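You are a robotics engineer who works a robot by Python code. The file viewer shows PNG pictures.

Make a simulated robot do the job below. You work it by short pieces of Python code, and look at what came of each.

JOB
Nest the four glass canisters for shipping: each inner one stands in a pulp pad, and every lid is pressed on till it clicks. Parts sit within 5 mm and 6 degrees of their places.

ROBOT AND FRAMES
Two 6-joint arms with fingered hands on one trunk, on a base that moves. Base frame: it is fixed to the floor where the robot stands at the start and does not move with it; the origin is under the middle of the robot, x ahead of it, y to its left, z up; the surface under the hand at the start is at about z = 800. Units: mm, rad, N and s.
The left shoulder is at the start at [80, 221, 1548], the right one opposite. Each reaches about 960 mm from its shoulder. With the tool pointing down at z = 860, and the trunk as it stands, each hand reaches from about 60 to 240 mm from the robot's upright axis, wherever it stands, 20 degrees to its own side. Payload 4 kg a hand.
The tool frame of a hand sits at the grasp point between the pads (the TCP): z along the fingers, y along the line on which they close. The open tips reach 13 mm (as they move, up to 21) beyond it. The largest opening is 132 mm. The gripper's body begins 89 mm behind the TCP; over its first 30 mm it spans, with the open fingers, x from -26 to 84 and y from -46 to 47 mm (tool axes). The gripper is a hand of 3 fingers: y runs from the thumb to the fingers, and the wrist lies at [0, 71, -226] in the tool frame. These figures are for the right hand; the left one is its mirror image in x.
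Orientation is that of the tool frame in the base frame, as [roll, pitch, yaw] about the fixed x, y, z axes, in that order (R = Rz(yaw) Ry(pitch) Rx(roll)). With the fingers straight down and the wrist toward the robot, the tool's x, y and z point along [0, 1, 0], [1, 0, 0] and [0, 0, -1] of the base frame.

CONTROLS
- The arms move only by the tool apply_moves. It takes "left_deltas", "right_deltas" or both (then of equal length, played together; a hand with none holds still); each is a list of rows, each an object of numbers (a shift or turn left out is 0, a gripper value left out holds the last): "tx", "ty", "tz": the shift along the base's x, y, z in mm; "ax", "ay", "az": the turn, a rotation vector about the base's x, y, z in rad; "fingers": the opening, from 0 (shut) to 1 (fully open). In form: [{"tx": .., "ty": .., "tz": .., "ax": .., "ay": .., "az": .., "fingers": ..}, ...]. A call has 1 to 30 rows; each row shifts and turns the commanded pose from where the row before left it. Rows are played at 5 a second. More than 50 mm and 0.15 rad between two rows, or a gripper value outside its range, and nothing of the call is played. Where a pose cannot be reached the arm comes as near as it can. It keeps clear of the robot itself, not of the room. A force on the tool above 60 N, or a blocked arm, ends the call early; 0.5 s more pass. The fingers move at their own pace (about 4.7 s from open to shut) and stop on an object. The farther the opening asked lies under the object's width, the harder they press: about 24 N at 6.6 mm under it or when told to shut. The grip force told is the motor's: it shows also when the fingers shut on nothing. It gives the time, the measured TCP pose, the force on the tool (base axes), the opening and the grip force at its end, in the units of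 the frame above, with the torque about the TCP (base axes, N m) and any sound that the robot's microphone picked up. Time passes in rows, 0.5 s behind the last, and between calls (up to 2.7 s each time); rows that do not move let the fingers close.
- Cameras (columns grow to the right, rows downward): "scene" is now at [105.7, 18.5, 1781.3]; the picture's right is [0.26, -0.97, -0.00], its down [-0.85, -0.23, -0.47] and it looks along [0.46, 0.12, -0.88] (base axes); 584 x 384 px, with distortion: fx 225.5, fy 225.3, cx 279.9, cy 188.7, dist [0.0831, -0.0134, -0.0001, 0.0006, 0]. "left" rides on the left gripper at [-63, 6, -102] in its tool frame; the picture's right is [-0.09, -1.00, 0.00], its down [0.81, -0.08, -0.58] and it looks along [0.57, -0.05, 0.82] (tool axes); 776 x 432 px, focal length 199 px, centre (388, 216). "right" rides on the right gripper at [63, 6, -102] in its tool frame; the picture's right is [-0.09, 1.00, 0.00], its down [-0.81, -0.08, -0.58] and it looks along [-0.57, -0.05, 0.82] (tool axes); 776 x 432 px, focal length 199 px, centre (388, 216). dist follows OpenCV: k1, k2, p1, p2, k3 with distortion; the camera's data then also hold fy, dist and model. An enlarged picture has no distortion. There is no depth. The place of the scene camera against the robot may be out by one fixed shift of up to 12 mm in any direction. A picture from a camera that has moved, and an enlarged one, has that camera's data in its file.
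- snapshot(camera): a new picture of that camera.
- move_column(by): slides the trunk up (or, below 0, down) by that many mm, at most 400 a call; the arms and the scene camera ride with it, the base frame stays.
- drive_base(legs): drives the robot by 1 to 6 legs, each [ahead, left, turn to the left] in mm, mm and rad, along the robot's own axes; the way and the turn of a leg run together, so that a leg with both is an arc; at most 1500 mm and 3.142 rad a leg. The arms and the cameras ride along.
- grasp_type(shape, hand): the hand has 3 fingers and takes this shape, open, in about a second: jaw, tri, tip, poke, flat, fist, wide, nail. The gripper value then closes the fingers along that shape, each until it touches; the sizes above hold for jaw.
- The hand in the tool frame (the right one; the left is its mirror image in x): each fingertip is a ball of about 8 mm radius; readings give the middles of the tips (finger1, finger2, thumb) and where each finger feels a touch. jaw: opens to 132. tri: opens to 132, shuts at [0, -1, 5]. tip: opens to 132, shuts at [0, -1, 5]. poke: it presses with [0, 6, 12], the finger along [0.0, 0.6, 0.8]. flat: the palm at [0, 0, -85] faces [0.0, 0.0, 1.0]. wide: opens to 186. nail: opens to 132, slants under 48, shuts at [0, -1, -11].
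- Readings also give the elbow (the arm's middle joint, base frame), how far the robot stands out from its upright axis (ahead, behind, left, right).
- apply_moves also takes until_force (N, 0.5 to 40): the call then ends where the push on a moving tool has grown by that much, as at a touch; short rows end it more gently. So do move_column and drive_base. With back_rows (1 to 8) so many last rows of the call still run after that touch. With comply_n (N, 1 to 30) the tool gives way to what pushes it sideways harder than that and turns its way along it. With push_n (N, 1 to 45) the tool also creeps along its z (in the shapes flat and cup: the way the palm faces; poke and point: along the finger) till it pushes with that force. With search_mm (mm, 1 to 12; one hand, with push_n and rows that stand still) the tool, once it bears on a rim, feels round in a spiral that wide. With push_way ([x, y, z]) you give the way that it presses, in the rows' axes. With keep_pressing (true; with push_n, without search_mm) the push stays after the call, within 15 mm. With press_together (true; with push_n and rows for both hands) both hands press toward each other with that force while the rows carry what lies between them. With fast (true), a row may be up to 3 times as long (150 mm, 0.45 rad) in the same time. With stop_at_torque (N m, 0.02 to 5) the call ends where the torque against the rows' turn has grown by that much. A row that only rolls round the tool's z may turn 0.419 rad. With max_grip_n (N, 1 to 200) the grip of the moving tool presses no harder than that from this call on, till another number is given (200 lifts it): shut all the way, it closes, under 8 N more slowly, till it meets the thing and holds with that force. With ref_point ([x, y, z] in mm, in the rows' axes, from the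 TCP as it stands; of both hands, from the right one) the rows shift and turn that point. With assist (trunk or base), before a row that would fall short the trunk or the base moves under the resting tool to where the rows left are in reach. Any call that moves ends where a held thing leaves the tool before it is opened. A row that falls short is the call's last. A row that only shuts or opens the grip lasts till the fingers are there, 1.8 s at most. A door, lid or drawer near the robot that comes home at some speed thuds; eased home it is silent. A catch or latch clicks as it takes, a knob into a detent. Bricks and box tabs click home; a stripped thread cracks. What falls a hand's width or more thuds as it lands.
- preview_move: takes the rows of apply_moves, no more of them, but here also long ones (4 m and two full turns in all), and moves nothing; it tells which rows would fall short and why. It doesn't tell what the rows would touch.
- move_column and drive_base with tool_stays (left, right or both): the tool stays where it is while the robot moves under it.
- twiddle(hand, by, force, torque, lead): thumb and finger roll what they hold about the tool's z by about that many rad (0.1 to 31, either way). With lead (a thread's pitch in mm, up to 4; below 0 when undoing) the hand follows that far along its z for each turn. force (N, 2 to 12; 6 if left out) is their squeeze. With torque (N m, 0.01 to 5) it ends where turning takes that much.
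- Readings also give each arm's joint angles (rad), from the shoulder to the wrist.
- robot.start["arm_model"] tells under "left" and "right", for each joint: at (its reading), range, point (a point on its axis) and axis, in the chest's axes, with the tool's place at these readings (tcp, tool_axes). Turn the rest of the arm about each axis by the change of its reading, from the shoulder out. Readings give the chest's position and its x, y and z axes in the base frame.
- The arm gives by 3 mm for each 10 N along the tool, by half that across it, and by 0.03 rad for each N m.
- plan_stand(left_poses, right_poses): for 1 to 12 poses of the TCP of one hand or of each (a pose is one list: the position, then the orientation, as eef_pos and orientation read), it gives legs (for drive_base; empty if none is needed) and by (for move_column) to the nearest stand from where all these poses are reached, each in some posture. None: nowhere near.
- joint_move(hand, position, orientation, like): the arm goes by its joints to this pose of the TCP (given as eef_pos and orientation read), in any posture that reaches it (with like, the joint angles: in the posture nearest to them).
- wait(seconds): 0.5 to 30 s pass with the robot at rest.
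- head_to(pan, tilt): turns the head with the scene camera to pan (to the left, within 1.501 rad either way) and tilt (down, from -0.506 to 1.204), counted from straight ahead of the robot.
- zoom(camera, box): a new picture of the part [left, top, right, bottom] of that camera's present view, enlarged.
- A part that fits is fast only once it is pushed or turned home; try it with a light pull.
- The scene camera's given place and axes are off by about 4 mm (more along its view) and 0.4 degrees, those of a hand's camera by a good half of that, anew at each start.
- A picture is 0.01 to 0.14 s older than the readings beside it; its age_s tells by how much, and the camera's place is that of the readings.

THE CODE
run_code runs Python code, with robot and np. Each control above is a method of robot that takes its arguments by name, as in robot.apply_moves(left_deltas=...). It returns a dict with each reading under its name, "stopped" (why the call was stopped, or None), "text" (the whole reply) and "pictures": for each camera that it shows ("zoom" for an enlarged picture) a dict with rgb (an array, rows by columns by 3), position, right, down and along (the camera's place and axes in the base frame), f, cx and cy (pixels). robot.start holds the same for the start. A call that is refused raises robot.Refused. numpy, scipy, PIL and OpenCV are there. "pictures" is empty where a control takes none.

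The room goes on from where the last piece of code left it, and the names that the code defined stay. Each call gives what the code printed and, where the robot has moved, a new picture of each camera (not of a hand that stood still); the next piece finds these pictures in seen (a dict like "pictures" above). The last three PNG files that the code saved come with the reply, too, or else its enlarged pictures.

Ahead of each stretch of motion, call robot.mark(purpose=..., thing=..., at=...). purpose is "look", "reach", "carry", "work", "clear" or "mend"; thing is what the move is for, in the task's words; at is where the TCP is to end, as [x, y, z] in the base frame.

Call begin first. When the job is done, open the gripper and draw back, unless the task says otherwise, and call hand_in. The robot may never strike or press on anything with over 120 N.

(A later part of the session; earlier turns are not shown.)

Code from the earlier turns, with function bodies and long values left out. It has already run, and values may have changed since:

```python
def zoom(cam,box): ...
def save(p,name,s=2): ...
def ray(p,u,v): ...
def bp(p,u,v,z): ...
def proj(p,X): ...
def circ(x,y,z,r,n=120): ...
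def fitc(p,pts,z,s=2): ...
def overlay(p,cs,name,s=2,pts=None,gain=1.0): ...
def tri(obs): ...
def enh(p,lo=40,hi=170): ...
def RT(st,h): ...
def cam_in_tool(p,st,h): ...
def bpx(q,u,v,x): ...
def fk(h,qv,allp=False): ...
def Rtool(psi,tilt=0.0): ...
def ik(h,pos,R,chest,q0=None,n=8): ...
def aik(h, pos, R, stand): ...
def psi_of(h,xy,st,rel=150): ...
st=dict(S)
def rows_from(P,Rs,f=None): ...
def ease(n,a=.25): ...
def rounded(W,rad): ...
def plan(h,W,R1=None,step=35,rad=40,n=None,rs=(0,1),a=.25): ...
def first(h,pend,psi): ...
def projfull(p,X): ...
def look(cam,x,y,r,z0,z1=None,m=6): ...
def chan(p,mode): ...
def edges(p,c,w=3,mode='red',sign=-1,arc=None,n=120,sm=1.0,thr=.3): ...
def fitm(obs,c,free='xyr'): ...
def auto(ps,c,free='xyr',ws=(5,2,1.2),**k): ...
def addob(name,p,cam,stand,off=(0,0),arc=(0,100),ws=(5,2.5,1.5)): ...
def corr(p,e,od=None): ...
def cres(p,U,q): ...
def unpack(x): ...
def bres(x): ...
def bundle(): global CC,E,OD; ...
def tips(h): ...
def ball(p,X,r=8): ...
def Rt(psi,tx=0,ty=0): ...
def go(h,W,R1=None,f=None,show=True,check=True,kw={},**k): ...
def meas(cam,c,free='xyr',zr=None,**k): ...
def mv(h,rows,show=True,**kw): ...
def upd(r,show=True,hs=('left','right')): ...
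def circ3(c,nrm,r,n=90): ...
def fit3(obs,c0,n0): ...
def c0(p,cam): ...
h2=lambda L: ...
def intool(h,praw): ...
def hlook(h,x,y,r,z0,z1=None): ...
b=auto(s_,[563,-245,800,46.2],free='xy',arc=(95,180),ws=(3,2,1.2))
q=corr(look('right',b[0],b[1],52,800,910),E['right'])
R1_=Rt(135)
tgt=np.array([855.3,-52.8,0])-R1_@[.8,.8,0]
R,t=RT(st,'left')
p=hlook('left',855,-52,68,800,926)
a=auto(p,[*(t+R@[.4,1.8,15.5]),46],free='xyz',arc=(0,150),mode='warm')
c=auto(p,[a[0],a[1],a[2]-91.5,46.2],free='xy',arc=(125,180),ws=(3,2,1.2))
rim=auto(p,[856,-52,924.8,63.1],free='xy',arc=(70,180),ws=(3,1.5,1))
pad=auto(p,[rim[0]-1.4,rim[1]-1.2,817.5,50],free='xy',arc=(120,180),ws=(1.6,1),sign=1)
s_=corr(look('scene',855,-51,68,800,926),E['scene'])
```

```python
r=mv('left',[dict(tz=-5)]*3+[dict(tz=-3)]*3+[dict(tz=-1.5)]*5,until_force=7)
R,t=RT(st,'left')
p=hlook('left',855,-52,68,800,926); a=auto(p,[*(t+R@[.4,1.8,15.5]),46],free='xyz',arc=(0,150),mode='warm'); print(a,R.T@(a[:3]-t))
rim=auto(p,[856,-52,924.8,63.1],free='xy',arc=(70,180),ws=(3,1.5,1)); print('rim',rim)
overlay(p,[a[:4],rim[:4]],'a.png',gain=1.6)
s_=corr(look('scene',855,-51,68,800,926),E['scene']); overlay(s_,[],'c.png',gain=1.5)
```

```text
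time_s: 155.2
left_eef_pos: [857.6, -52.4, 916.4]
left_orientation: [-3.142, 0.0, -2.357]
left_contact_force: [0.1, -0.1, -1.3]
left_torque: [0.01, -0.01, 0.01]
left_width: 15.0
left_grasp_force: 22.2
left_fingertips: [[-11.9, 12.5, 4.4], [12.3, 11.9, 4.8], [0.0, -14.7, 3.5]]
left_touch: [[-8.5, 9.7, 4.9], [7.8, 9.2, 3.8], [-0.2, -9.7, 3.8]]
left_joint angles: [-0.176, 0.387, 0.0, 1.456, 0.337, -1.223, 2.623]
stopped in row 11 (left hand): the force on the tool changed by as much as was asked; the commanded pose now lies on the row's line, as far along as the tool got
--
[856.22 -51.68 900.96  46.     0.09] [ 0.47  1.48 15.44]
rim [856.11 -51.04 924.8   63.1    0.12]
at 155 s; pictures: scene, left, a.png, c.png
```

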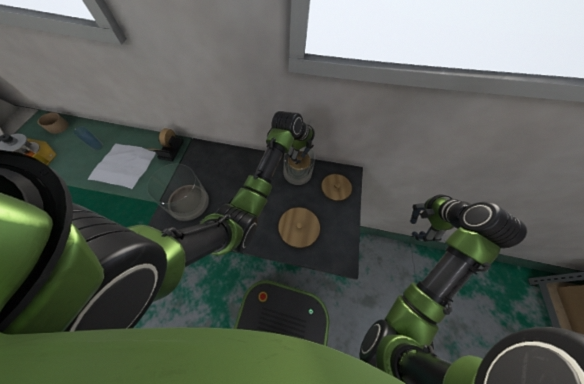

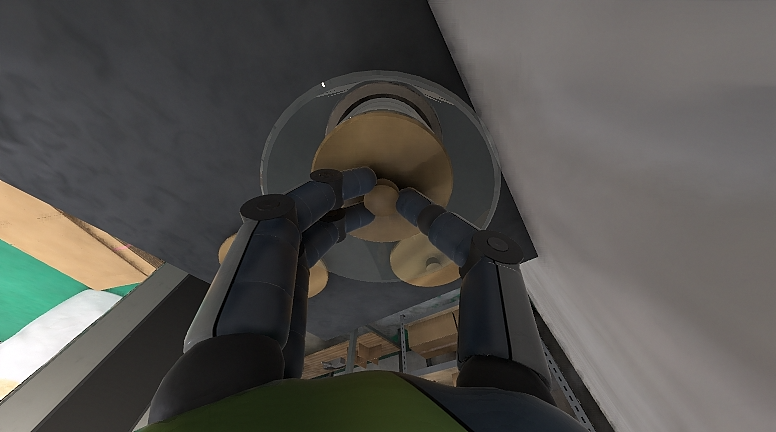

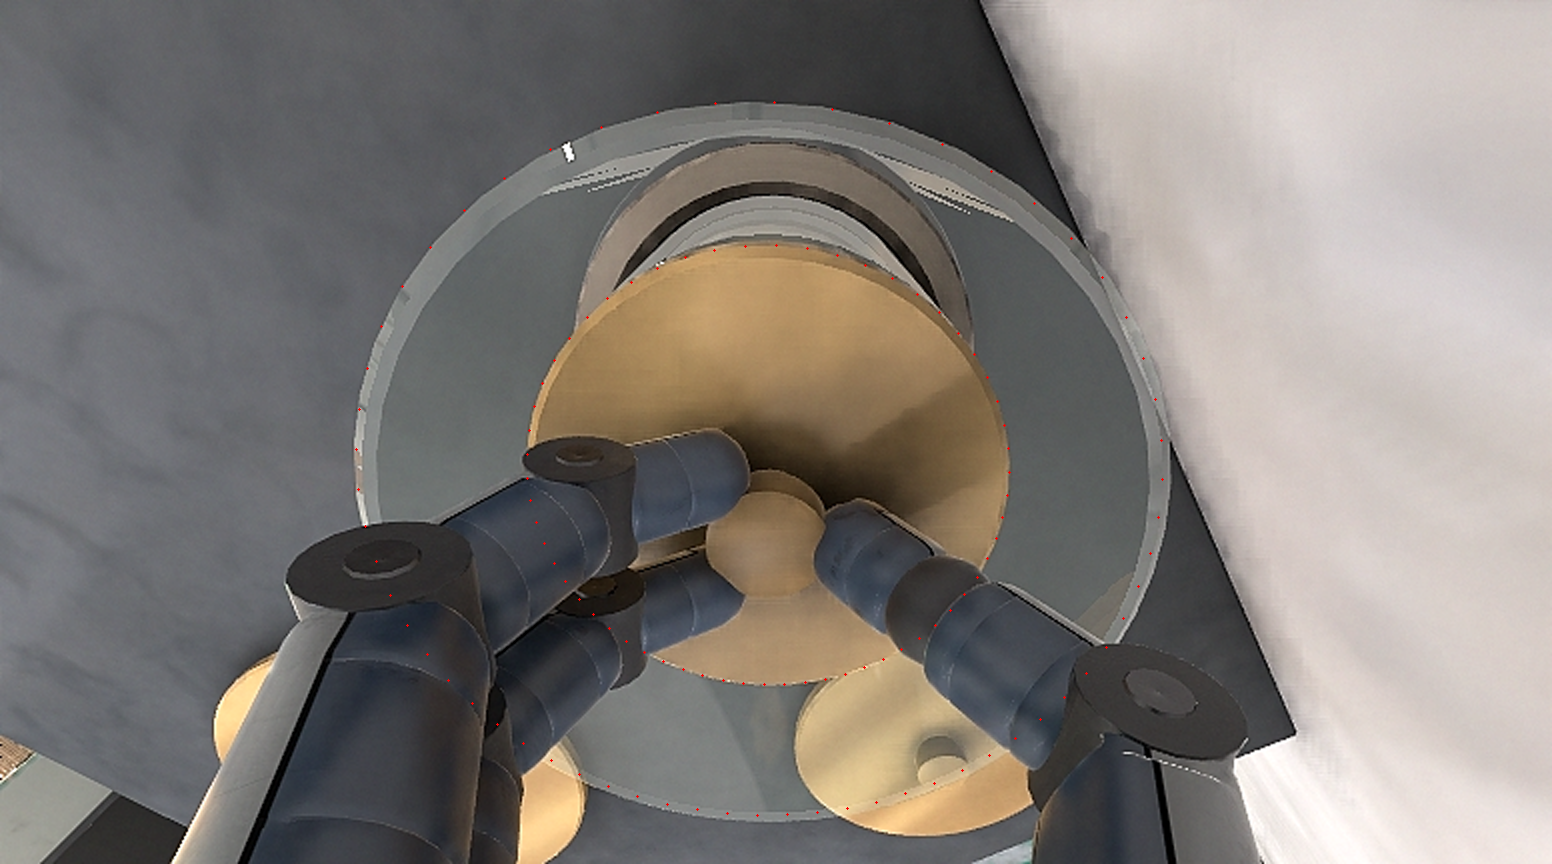

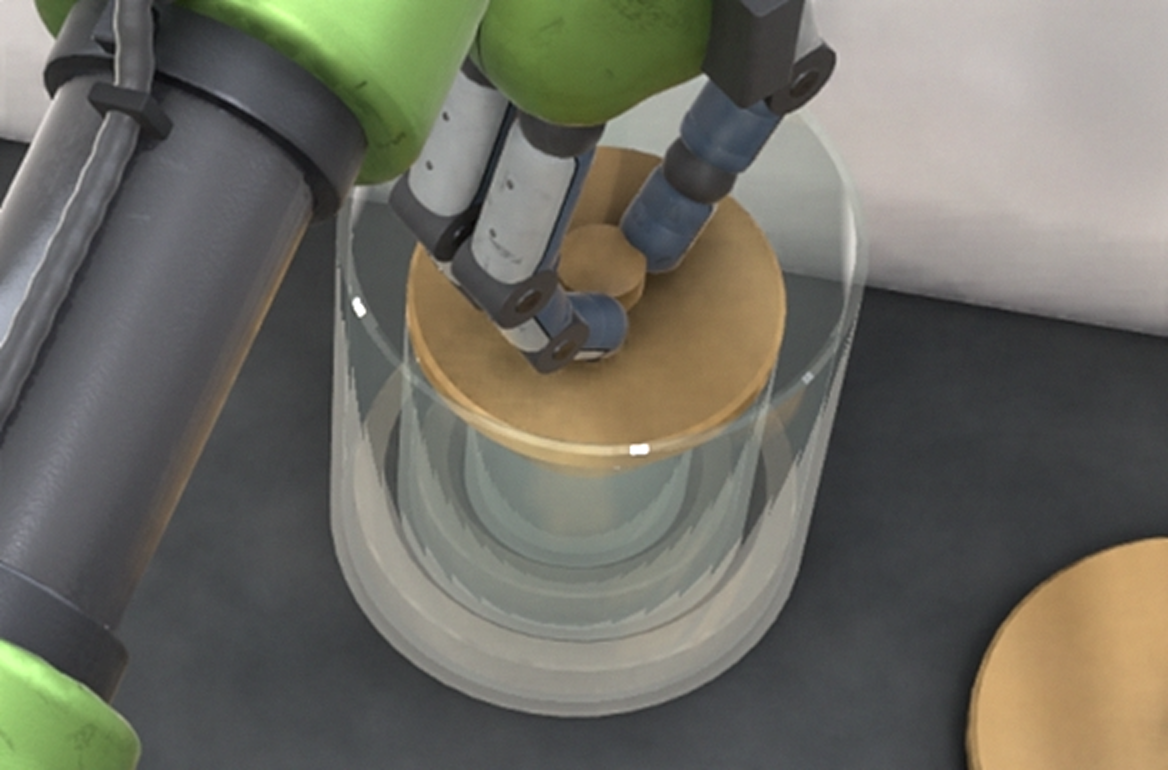

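```python
robot.mark(purpose='clear',thing='second canister',at=[857,-52,960])
r=mv('left',[dict(tz=-.4,fingers=32/132),{}],show=False)
p=hlook('left',855,-52,68,800,926); print(auto(p,a[:4],free='xyz',arc=(0,150),mode='warm'),st['left_width'],r.get('left_touch'))
robot.mark(purpose='reach',thing='third lid',at=[806,-227,828])
R1_=Rt(116); tgt=np.array([804.5,-224.5,0])-R1_@[.5,2.3,0]
r=go('left',[[857,-52.4,962],[tgt[0],tgt[1],962],[tgt[0],tgt[1],846]],R1_,rad=[18,45],step=32)
p=hlook('left',804.5,-224.5,68,812,826); a=auto(p,[804.5,-224.5,812,63],free='xyz',arc=(0,150),mode='warm'); R,t=RT(st,'left'); print(a,R.T@(a[:3]-t))
d=R@((R.T@(a[:3]-t)-[0.6,2.3,0])*[1,1,0]); dz=(R.T@(a[:3]-t))[2]-16
if np.linalg.norm(d)<6:
    r=mv('left',[dict(tx=d[0]/2,ty=d[1]/2,tz=-4)]*2+[dict(tz=-(dz-15.3)),dict(tz=-3),dict(tz=-2),dict(tz=-1.5),dict(tz=-1)],until_force=2.5)
    p=hlook('left',804.5,-224.5,68,812,826); a=auto(p,a[:4],free='xyz',arc=(0,150),mode='warm'); R,t=RT(st,'left'); print(a,R.T@(a[:3]-t))
overlay(p,[a[:4]],'a.png',gain=1.4)
```

```text
[854.67 -50.53 901.1   46.     0.09] 32.3 [None, None, [-0.7, -25.4, 14.4]]
time_s: 160.5
left_eef_pos: [806.9, -227.6, 843.3]
left_orientation: [-3.141, -0.006, -2.683]
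left_contact_force: [-0.6, 0.8, -0.2]
left_torque: [-0.03, -0.06, 0.01]
left_width: 31.2
left_grasp_force: 0.0
left_fingertips: [[-12.3, 23.9, 4.2], [11.9, 23.4, 4.8], [0.3, -25.2, 5.1]]
left_joint angles: [-0.475, 0.501, 0.0, 1.066, 0.407, -0.981, 2.485]
--
[ 806.67 -223.89  811.62   63.      0.01] [-1.62  3.45 31.67]
time_s: 162.2
left_eef_pos: [806.2, -224.7, 829.2]
left_orientation: [-3.139, -0.006, -2.683]
left_contact_force: [-0.6, -0.7, 2.4]
left_torque: [-0.02, -0.03, -0.06]
left_width: 31.1
left_grasp_force: 0.1
left_fingertips: [[-12.3, 23.9, 4.2], [11.9, 23.4, 4.8], [0.3, -25.2, 5.1]]
left_touch: [-, -, [-2.2, -26.6, 14.8]]
left_joint angles: [-0.469, 0.51, 0.0, 1.007, 0.426, -0.935, 2.454]
--
[ 803.88 -223.05  812.44   63.      0.  ] [ 1.25  2.55 16.76]
at 162 s; pictures: scene, left, a.png
```

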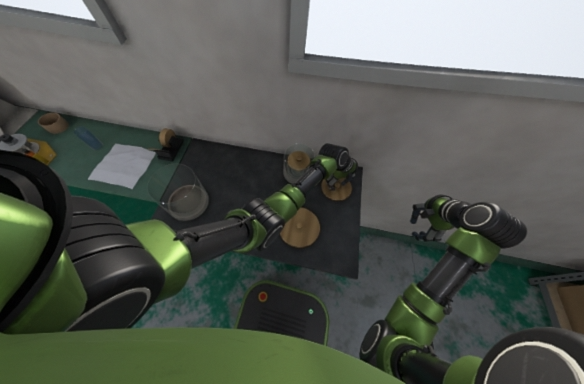

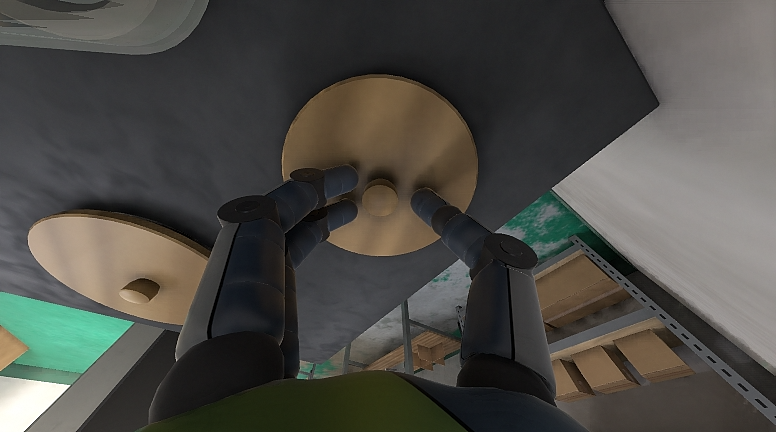

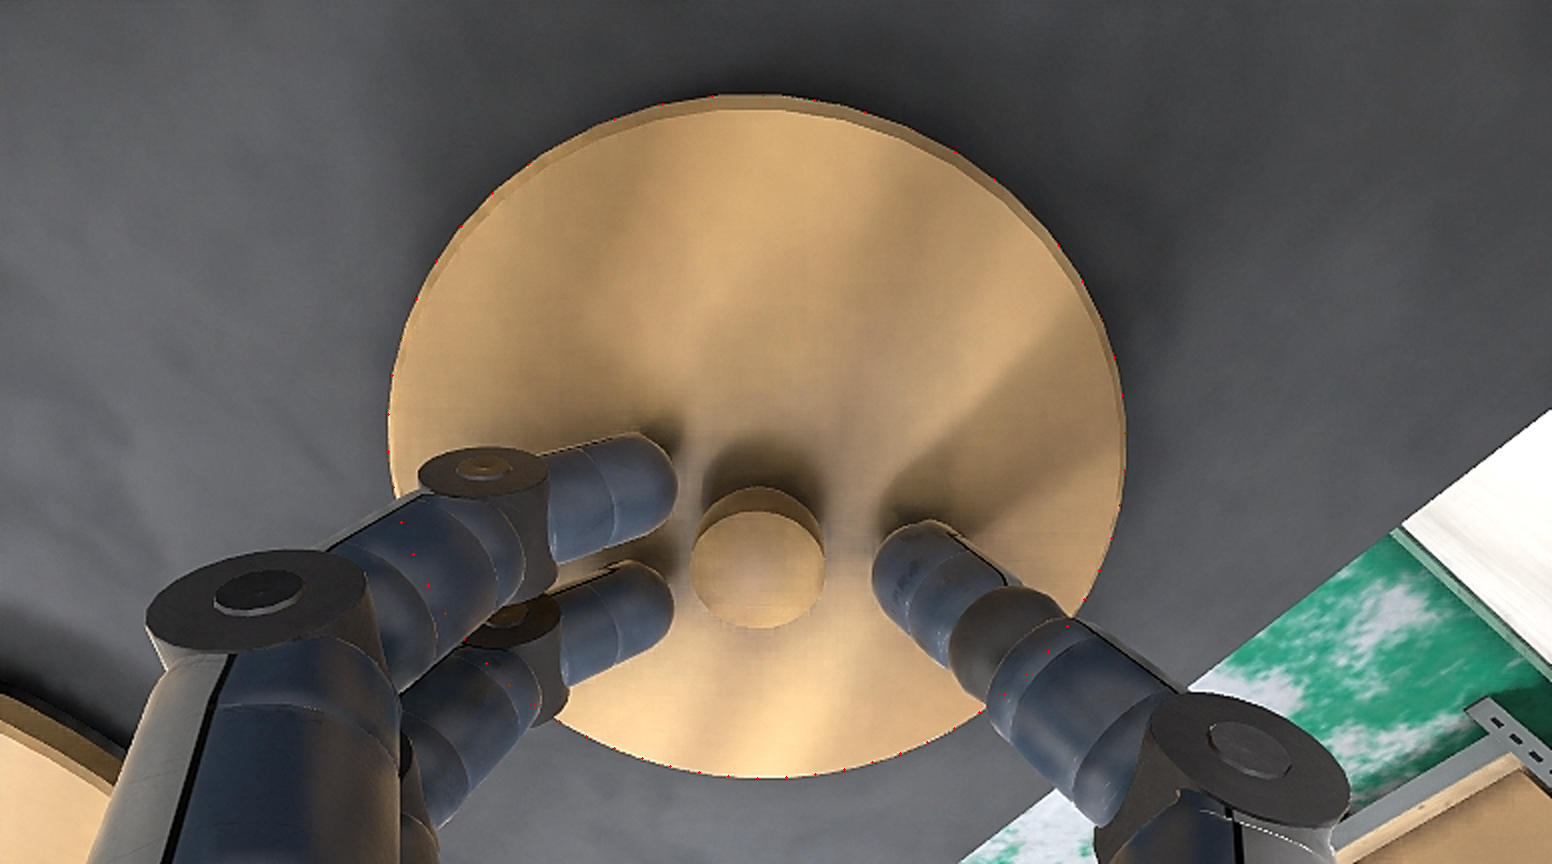

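```python
r=mv('left',[dict(fingers=0,tx=-.4,ty=-.2,tz=-.3),{},{},{}],max_grip_n=16)
if r['stopped']: r=mv('left',[dict(fingers=0),{}])
p=hlook('left',804.5,-224.5,68,812,826); a=auto(p,a[:4],free='xyz',arc=(0,150),mode='warm'); R,t=RT(st,'left'); off=R.T@(a[:3]-t); print(a,off)
ft=np.array(st['left_fingertips'])
if st['left_grasp_force']>10 and abs(ft[0,1]-ft[1,1])<5:
    robot.mark(purpose='carry',thing='third lid',at=[857,-53,947])
    R1_=Rt(135); tgt=np.array([855.8,-51.7,0])-R1_@(off*[1,1,0])
    r=go('left',[[t[0],t[1],980],[tgt[0],tgt[1],980],[tgt[0],tgt[1],961]],R1_,rad=[42,16],rs=(.3,.9),step=26)
    R,t=RT(st,'left')
    p=hlook('left',855.8,-51.7,70,900,946); a=auto(p,[*(t+R@off),63],free='xyz',arc=(0,150),mode='warm'); print(a,R.T@(a[:3]-t))
    cs=[a[:4],(855.8,-51.7,925,63.1)]
    overlay(p,cs,'a.png',gain=1.6)
    q=corr(look('right',856,-52,70,880,950),E['right']); overlay(q,cs,'b.png',gain=1.4)
    s_=corr(look('scene',855,-51,68,880,946),E['scene']); overlay(s_,cs,'c.png',gain=1.5)
```

```text
time_s: 164.0
left_eef_pos: [806.8, -224.6, 827.6]
left_orientation: [3.141, -0.006, -2.683]
left_contact_force: [-0.2, -0.2, 0.6]
left_mean force: [0.42, 0.13, 0.74]
left_torque: [0.06, 0.03, -0.05]
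left_width: 14.4
left_grasp_force: 16.4
left_fingertips: [[-12.3, 16.0, 4.4], [11.8, 15.2, 4.7], [0.5, -12.7, 3.0]]
left_touch: [[-7.1, 10.8, 4.8], [9.0, 11.6, 6.2], [-0.8, -6.5, 2.8]]
left_joint angles: [-0.469, 0.511, 0.0, 1.004, 0.424, -0.937, 2.454]
--
[ 803.93 -222.21  811.81   63.      0.02] [ 1.42  3.41 15.8 ]
time_s: 168.0
left_eef_pos: [859.7, -53.4, 961.0]
left_orientation: [-3.141, 0.002, -2.357]
left_contact_force: [-0.8, 0.5, -1.9]
left_torque: [0.04, -0.01, 0.0]
left_width: 14.4
left_grasp_force: 15.7
left_fingertips: [[-12.3, 16.0, 4.4], [11.8, 15.2, 4.7], [0.5, -12.7, 3.0]]
left_touch: [[-7.6, 11.9, 4.4], [9.2, 11.3, 4.2], [0.0, -7.7, 3.7]]
left_joint angles: [-0.178, 0.421, 0.0, 1.539, 0.325, -1.335, 2.662]
--
[856.51 -52.34 945.02  63.     0.11] [ 1.54  3.02 15.98]
at 168 s; pictures: scene, left, a.png, b.png, c.png
```

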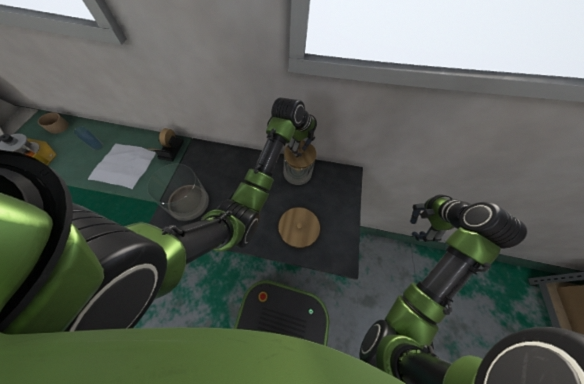

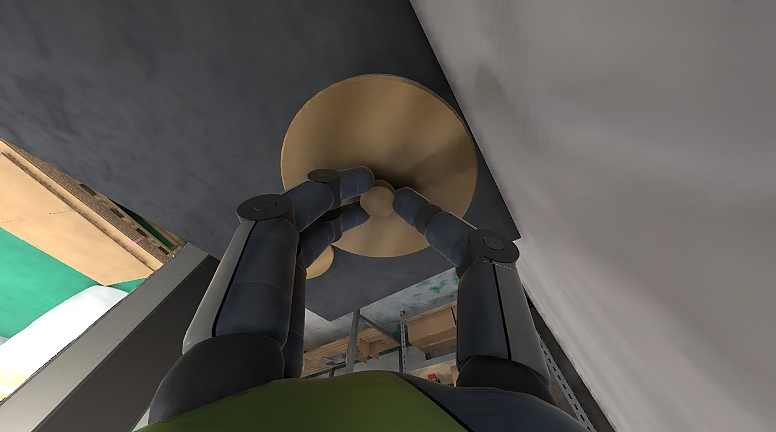

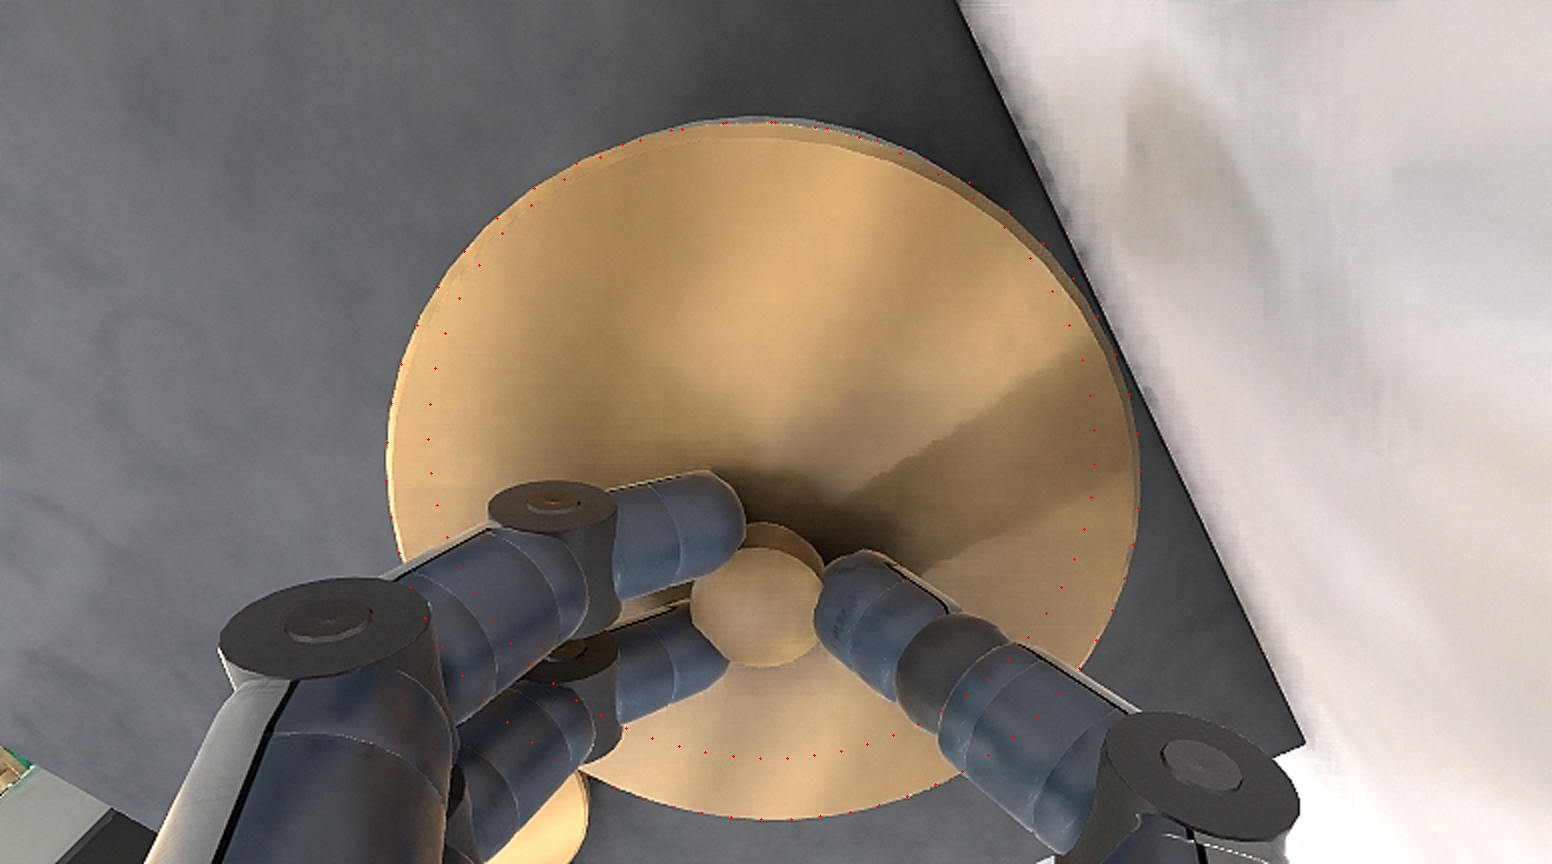

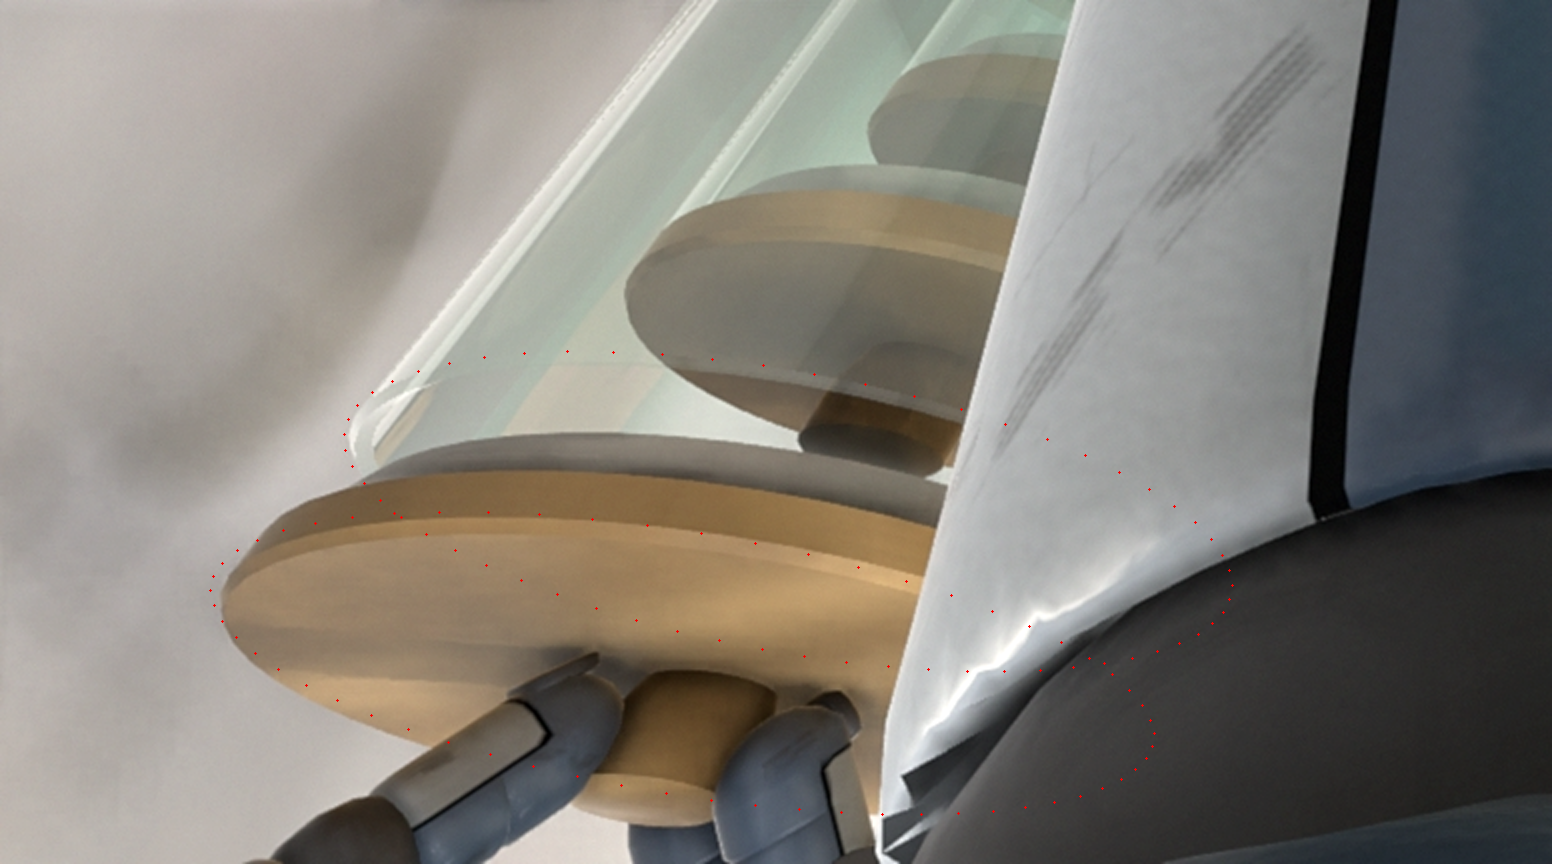

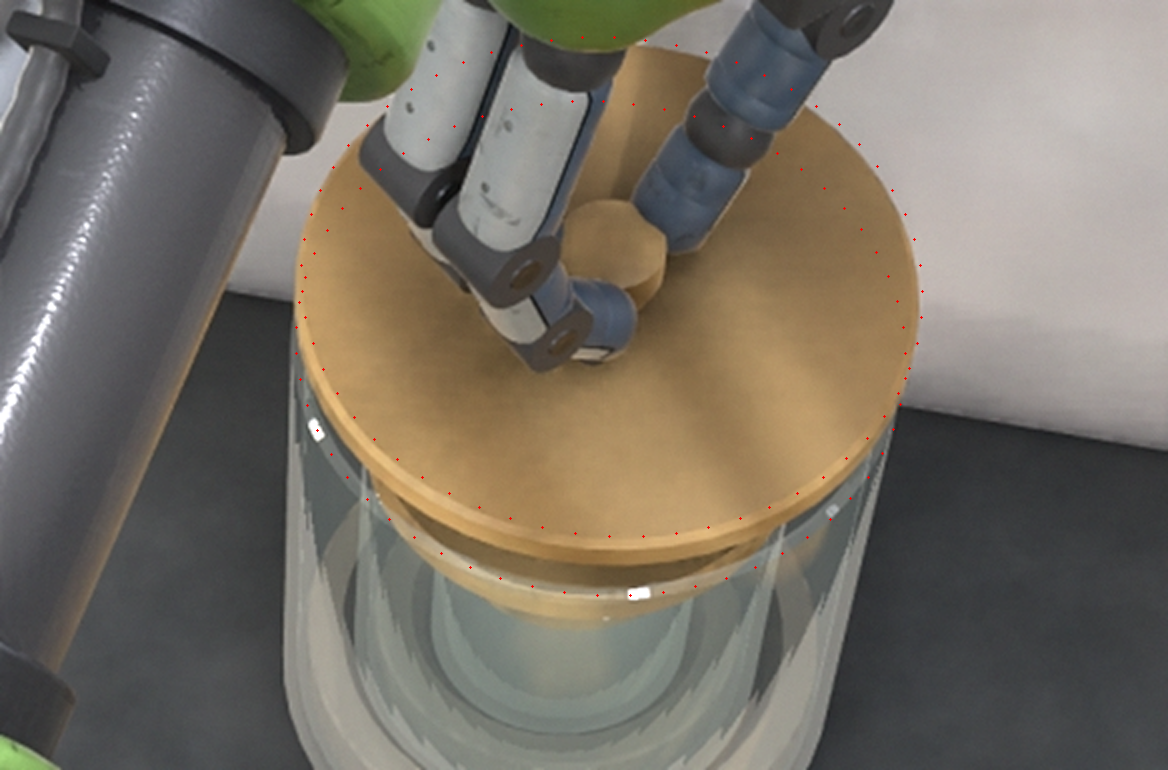

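```python
r=mv('left',[dict(tx=.3,ty=.9,tz=-2),dict(tz=-3),dict(tz=-3)]+[dict(tz=-2)]*5,until_force=5)
R,t=RT(st,'left')
p=hlook('left',855.8,-51.7,70,900,936); a=auto(p,[*(t+R@off),63],free='xyz',arc=(0,150),mode='warm'); print(a,R.T@(a[:3]-t))
if a[2]<933.8:
    robot.mark(purpose='work',thing='third lid',at=[float(t[0]),float(t[1]),float(t[2]-2)])
    r=mv('left',[{}]*5,push_n=20)
q=corr(look('right',856,-52,70,880,950),E['right']); overlay(q,[],'b.png',gain=1.4)
s_=corr(look('scene',855,-51,68,800,946),E['scene']); overlay(s_,[],'c.png',gain=1.5)
```

```text
time_s: 170.3
left_eef_pos: [859.2, -51.7, 948.0]
left_orientation: [-3.141, 0.002, -2.357]
left_contact_force: [-0.2, -0.1, 0.3]
left_torque: [0.05, 0.03, -0.01]
left_width: 14.4
left_grasp_force: 16.0
left_fingertips: [[-12.4, 14.0, 4.1], [11.8, 15.2, 4.7], [0.5, -12.7, 3.0]]
left_touch: [[-6.9, 10.6, 4.2], [9.2, 10.9, 4.5], [0.5, -7.8, 4.3]]
left_joint angles: [-0.176, 0.414, 0.0, 1.511, 0.328, -1.304, 2.649]
stopped in row 8 (left hand): the force on the tool changed by as much as was asked; the commanded pose now lies on the row's line, as far along as the tool got
--
[855.7  -50.65 932.19  63.     0.09] [ 1.77  3.23 15.81]
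time_s: 171.6
left_eef_pos: [860.3, -53.5, 947.4]
left_orientation: [-3.137, 0.003, -2.359]
left_contact_force: [-2.6, 1.3, 19.2]
left_mean force: [-1.71, 1.37, 12.32]
left_torque: [0.07, 0.19, -0.02]
left_width: 15.0
left_grasp_force: 16.1
left_fingertips: [[-12.4, 14.0, 4.1], [11.9, 14.1, 4.3], [0.5, -12.7, 3.0]]
left_touch: [[-7.8, 12.2, 7.0], [10.3, 12.4, 8.9], [1.0, -9.3, 6.4]]
left_joint angles: [-0.175, 0.417, 0.0, 1.496, 0.332, -1.29, 2.644]
heard: snap
--
at 172 s; pictures: scene, left, b.png, c.png
```

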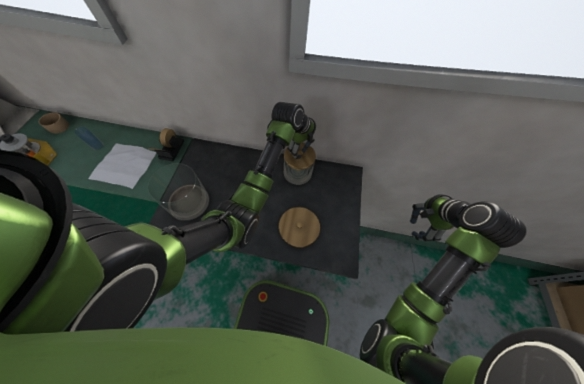

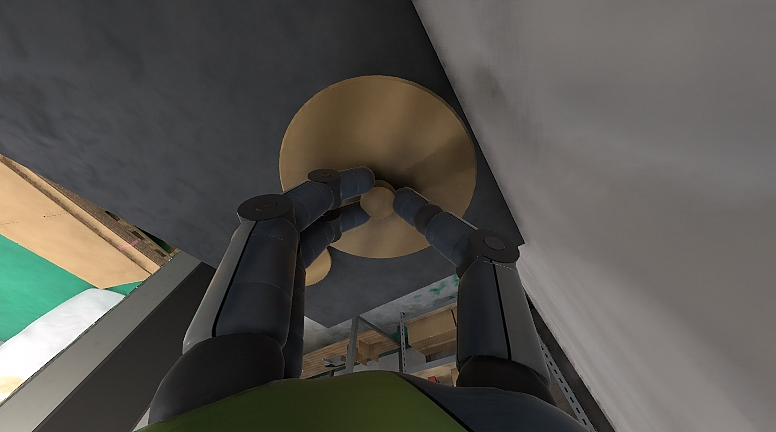

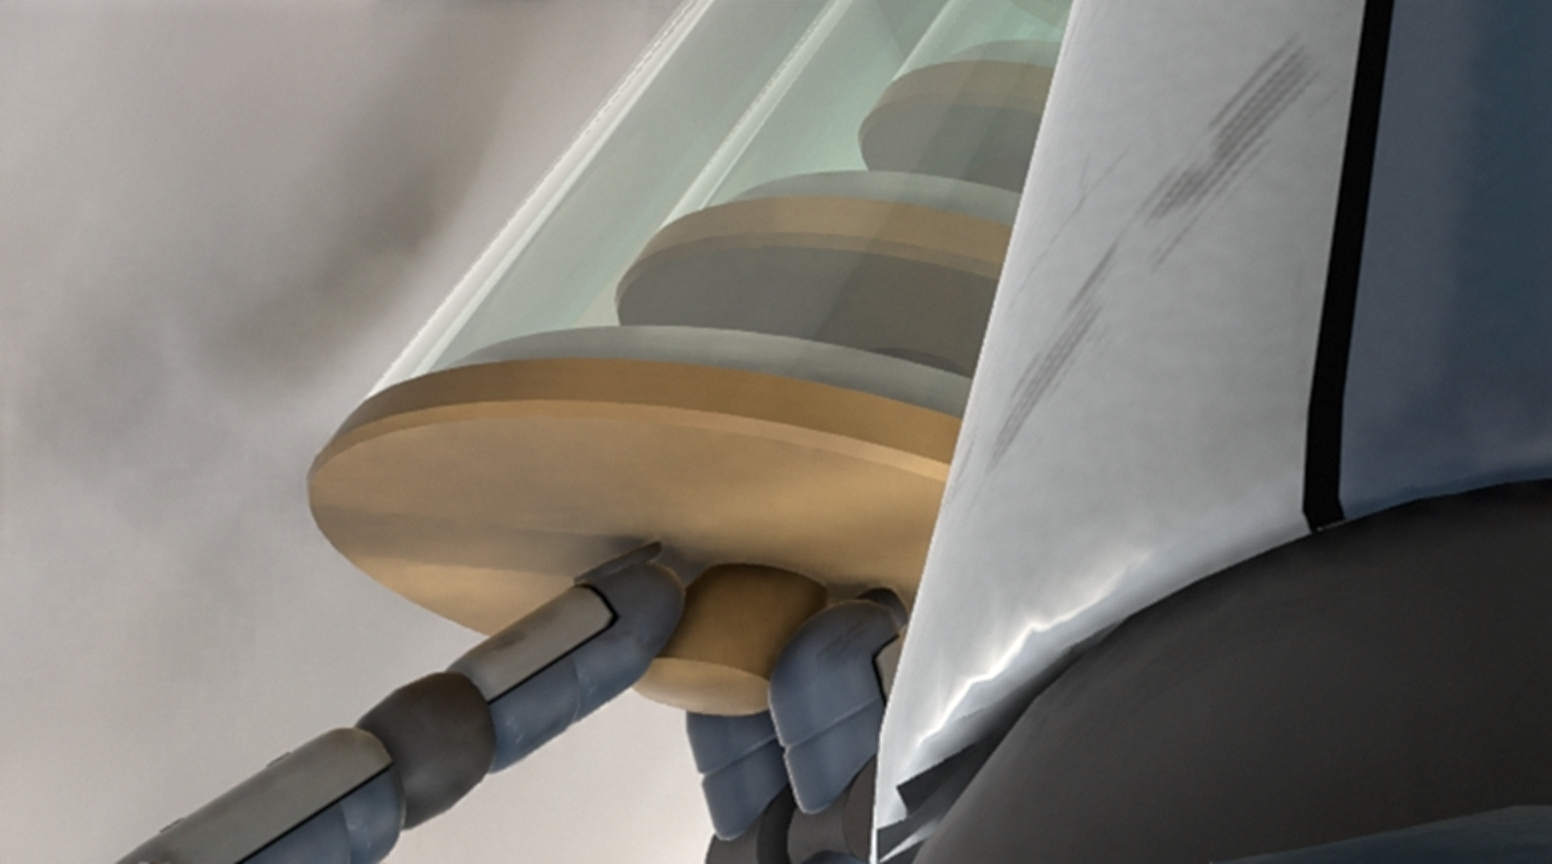

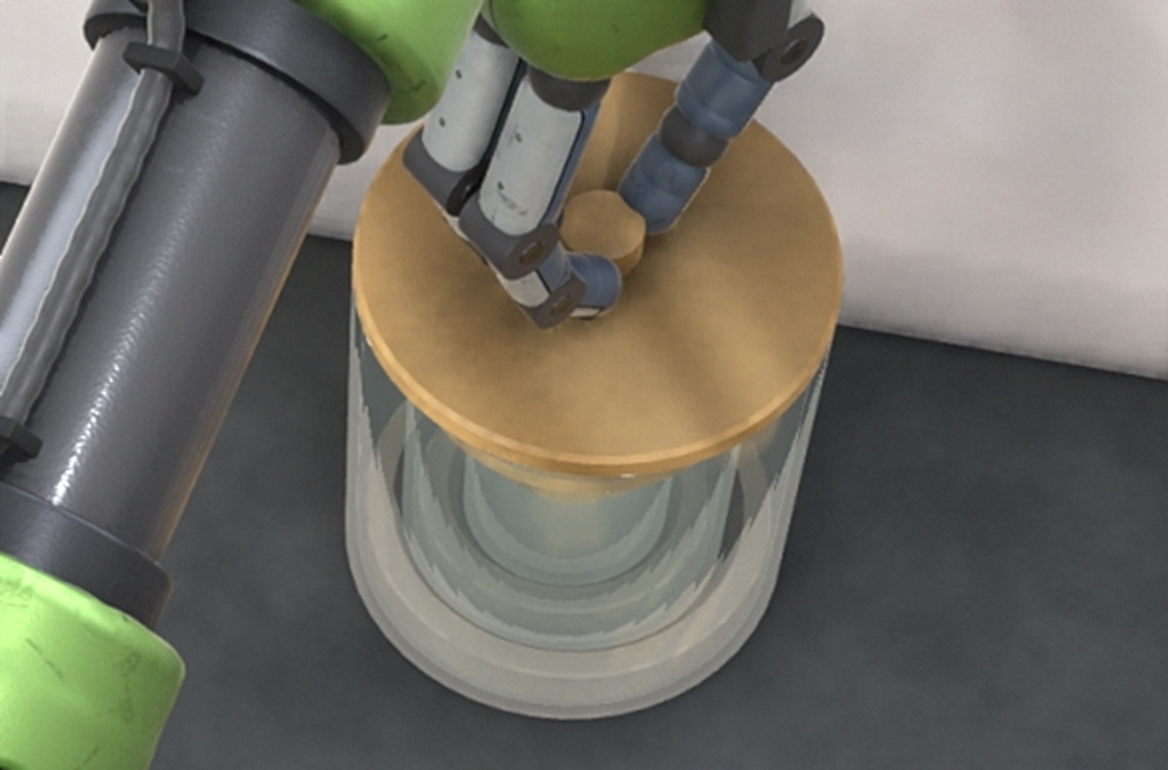

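```python
for psi in (180,188,195):
    for z in (1128,1135):
        P,Rs=plan('left',[[859,-52,985],[730,205,z],[645,374,z],[645,374,957]],Rt(psi),rad=[25,60,14],rs=(.1,.72),n=30)
        print(psi,z,aik('left',[645,374,z],Rs[-1],[204,-66,-.107,1420])[0],robot.preview_move(left_deltas=rows_from(P,Rs))['text'].split('\n')[0])
print(aik('left',[645,374,1135],Rt(185),[204,-66,-.107,1470]),aik('left',[603,-87,826],Rt(110),[204,-66,-.107,1470]))
```

```text
180 1128 [ 0.83  0.31  2.34  0.49 -2.03  2.79] every row is in reach
180 1135 [ 0.83  0.33  2.34  0.5  -2.05  2.8 ] every row is in reach
188 1128 [ 0.8   0.3   2.36  0.39 -2.01  2.87] every row is in reach
188 1135 [ 0.8   0.32  2.36  0.39 -2.03  2.88] every row is in reach
195 1128 [ 0.78  0.29  2.37  0.29 -1.99  2.94] every row is in reach
195 1135 [ 0.78  0.31  2.37  0.29 -2.01  2.94] every row is in reach
(array([ 0.81,  0.2 ,  2.32,  0.4 , -1.89,  2.78]), np.float64(358.01280700692155), array([ 391.4 ,  218.02, 1110.38])) (array([-0.45, -0.18,  1.75,  0.48, -1.04,  2.35]), np.float64(518.5542298229597), array([ 281.59,  161.29, 1094.65]))
at 172 s; pictures: scene
```

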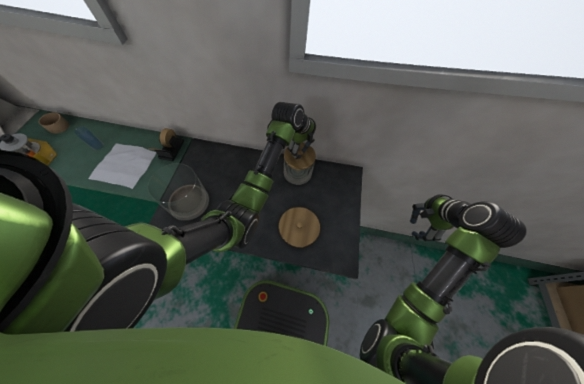

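```python
robot.mark(purpose='carry',thing='third canister',at=[646,375,957])
r=mv('left',[dict(tz=3,fingers=0),dict(tz=4),dict(tz=4),dict(tz=3),dict(tz=3),{},{},{}],max_grip_n=200)
R,t=RT(st,'left')
p=hlook('left',855.8,-51.7,70,900,940); a=auto(p,[*(t+R@off),63],free='xyz',arc=(0,150),mode='warm'); print(a,R.T@(a[:3]-t))
overlay(p,[a[:4]],'a.png',gain=1.6)
q=corr(look('right',856,-52,70,880,950),E['right']); overlay(q,[],'b.png',gain=1.4)
s_=corr(look('scene',855,-51,68,800,946),E['scene']); overlay(s_,[],'c.png',gain=1.5)
```

```text
time_s: 173.3
left_eef_pos: [860.7, -51.6, 952.5]
left_orientation: [3.141, 0.002, -2.358]
left_contact_force: [-0.3, 0.8, -0.9]
left_mean force: [-0.1, 0.07, -0.81]
left_torque: [0.01, -0.02, 0.0]
left_width: 14.6
left_grasp_force: 24.3
left_fingertips: [[-12.4, 14.0, 4.1], [12.4, 14.9, 4.8], [0.5, -12.7, 3.0]]
left_touch: [[-7.3, 10.8, 4.7], [8.6, 11.6, 5.4], [0.4, -8.3, 3.9]]
left_joint angles: [-0.176, 0.415, 0.0, 1.52, 0.328, -1.314, 2.653]
heard: pop
--
[857.31 -50.5  936.81  63.     0.1 ] [ 1.66  3.16 15.68]
at 173 s; pictures: scene, left, a.png, b.png, c.png
```

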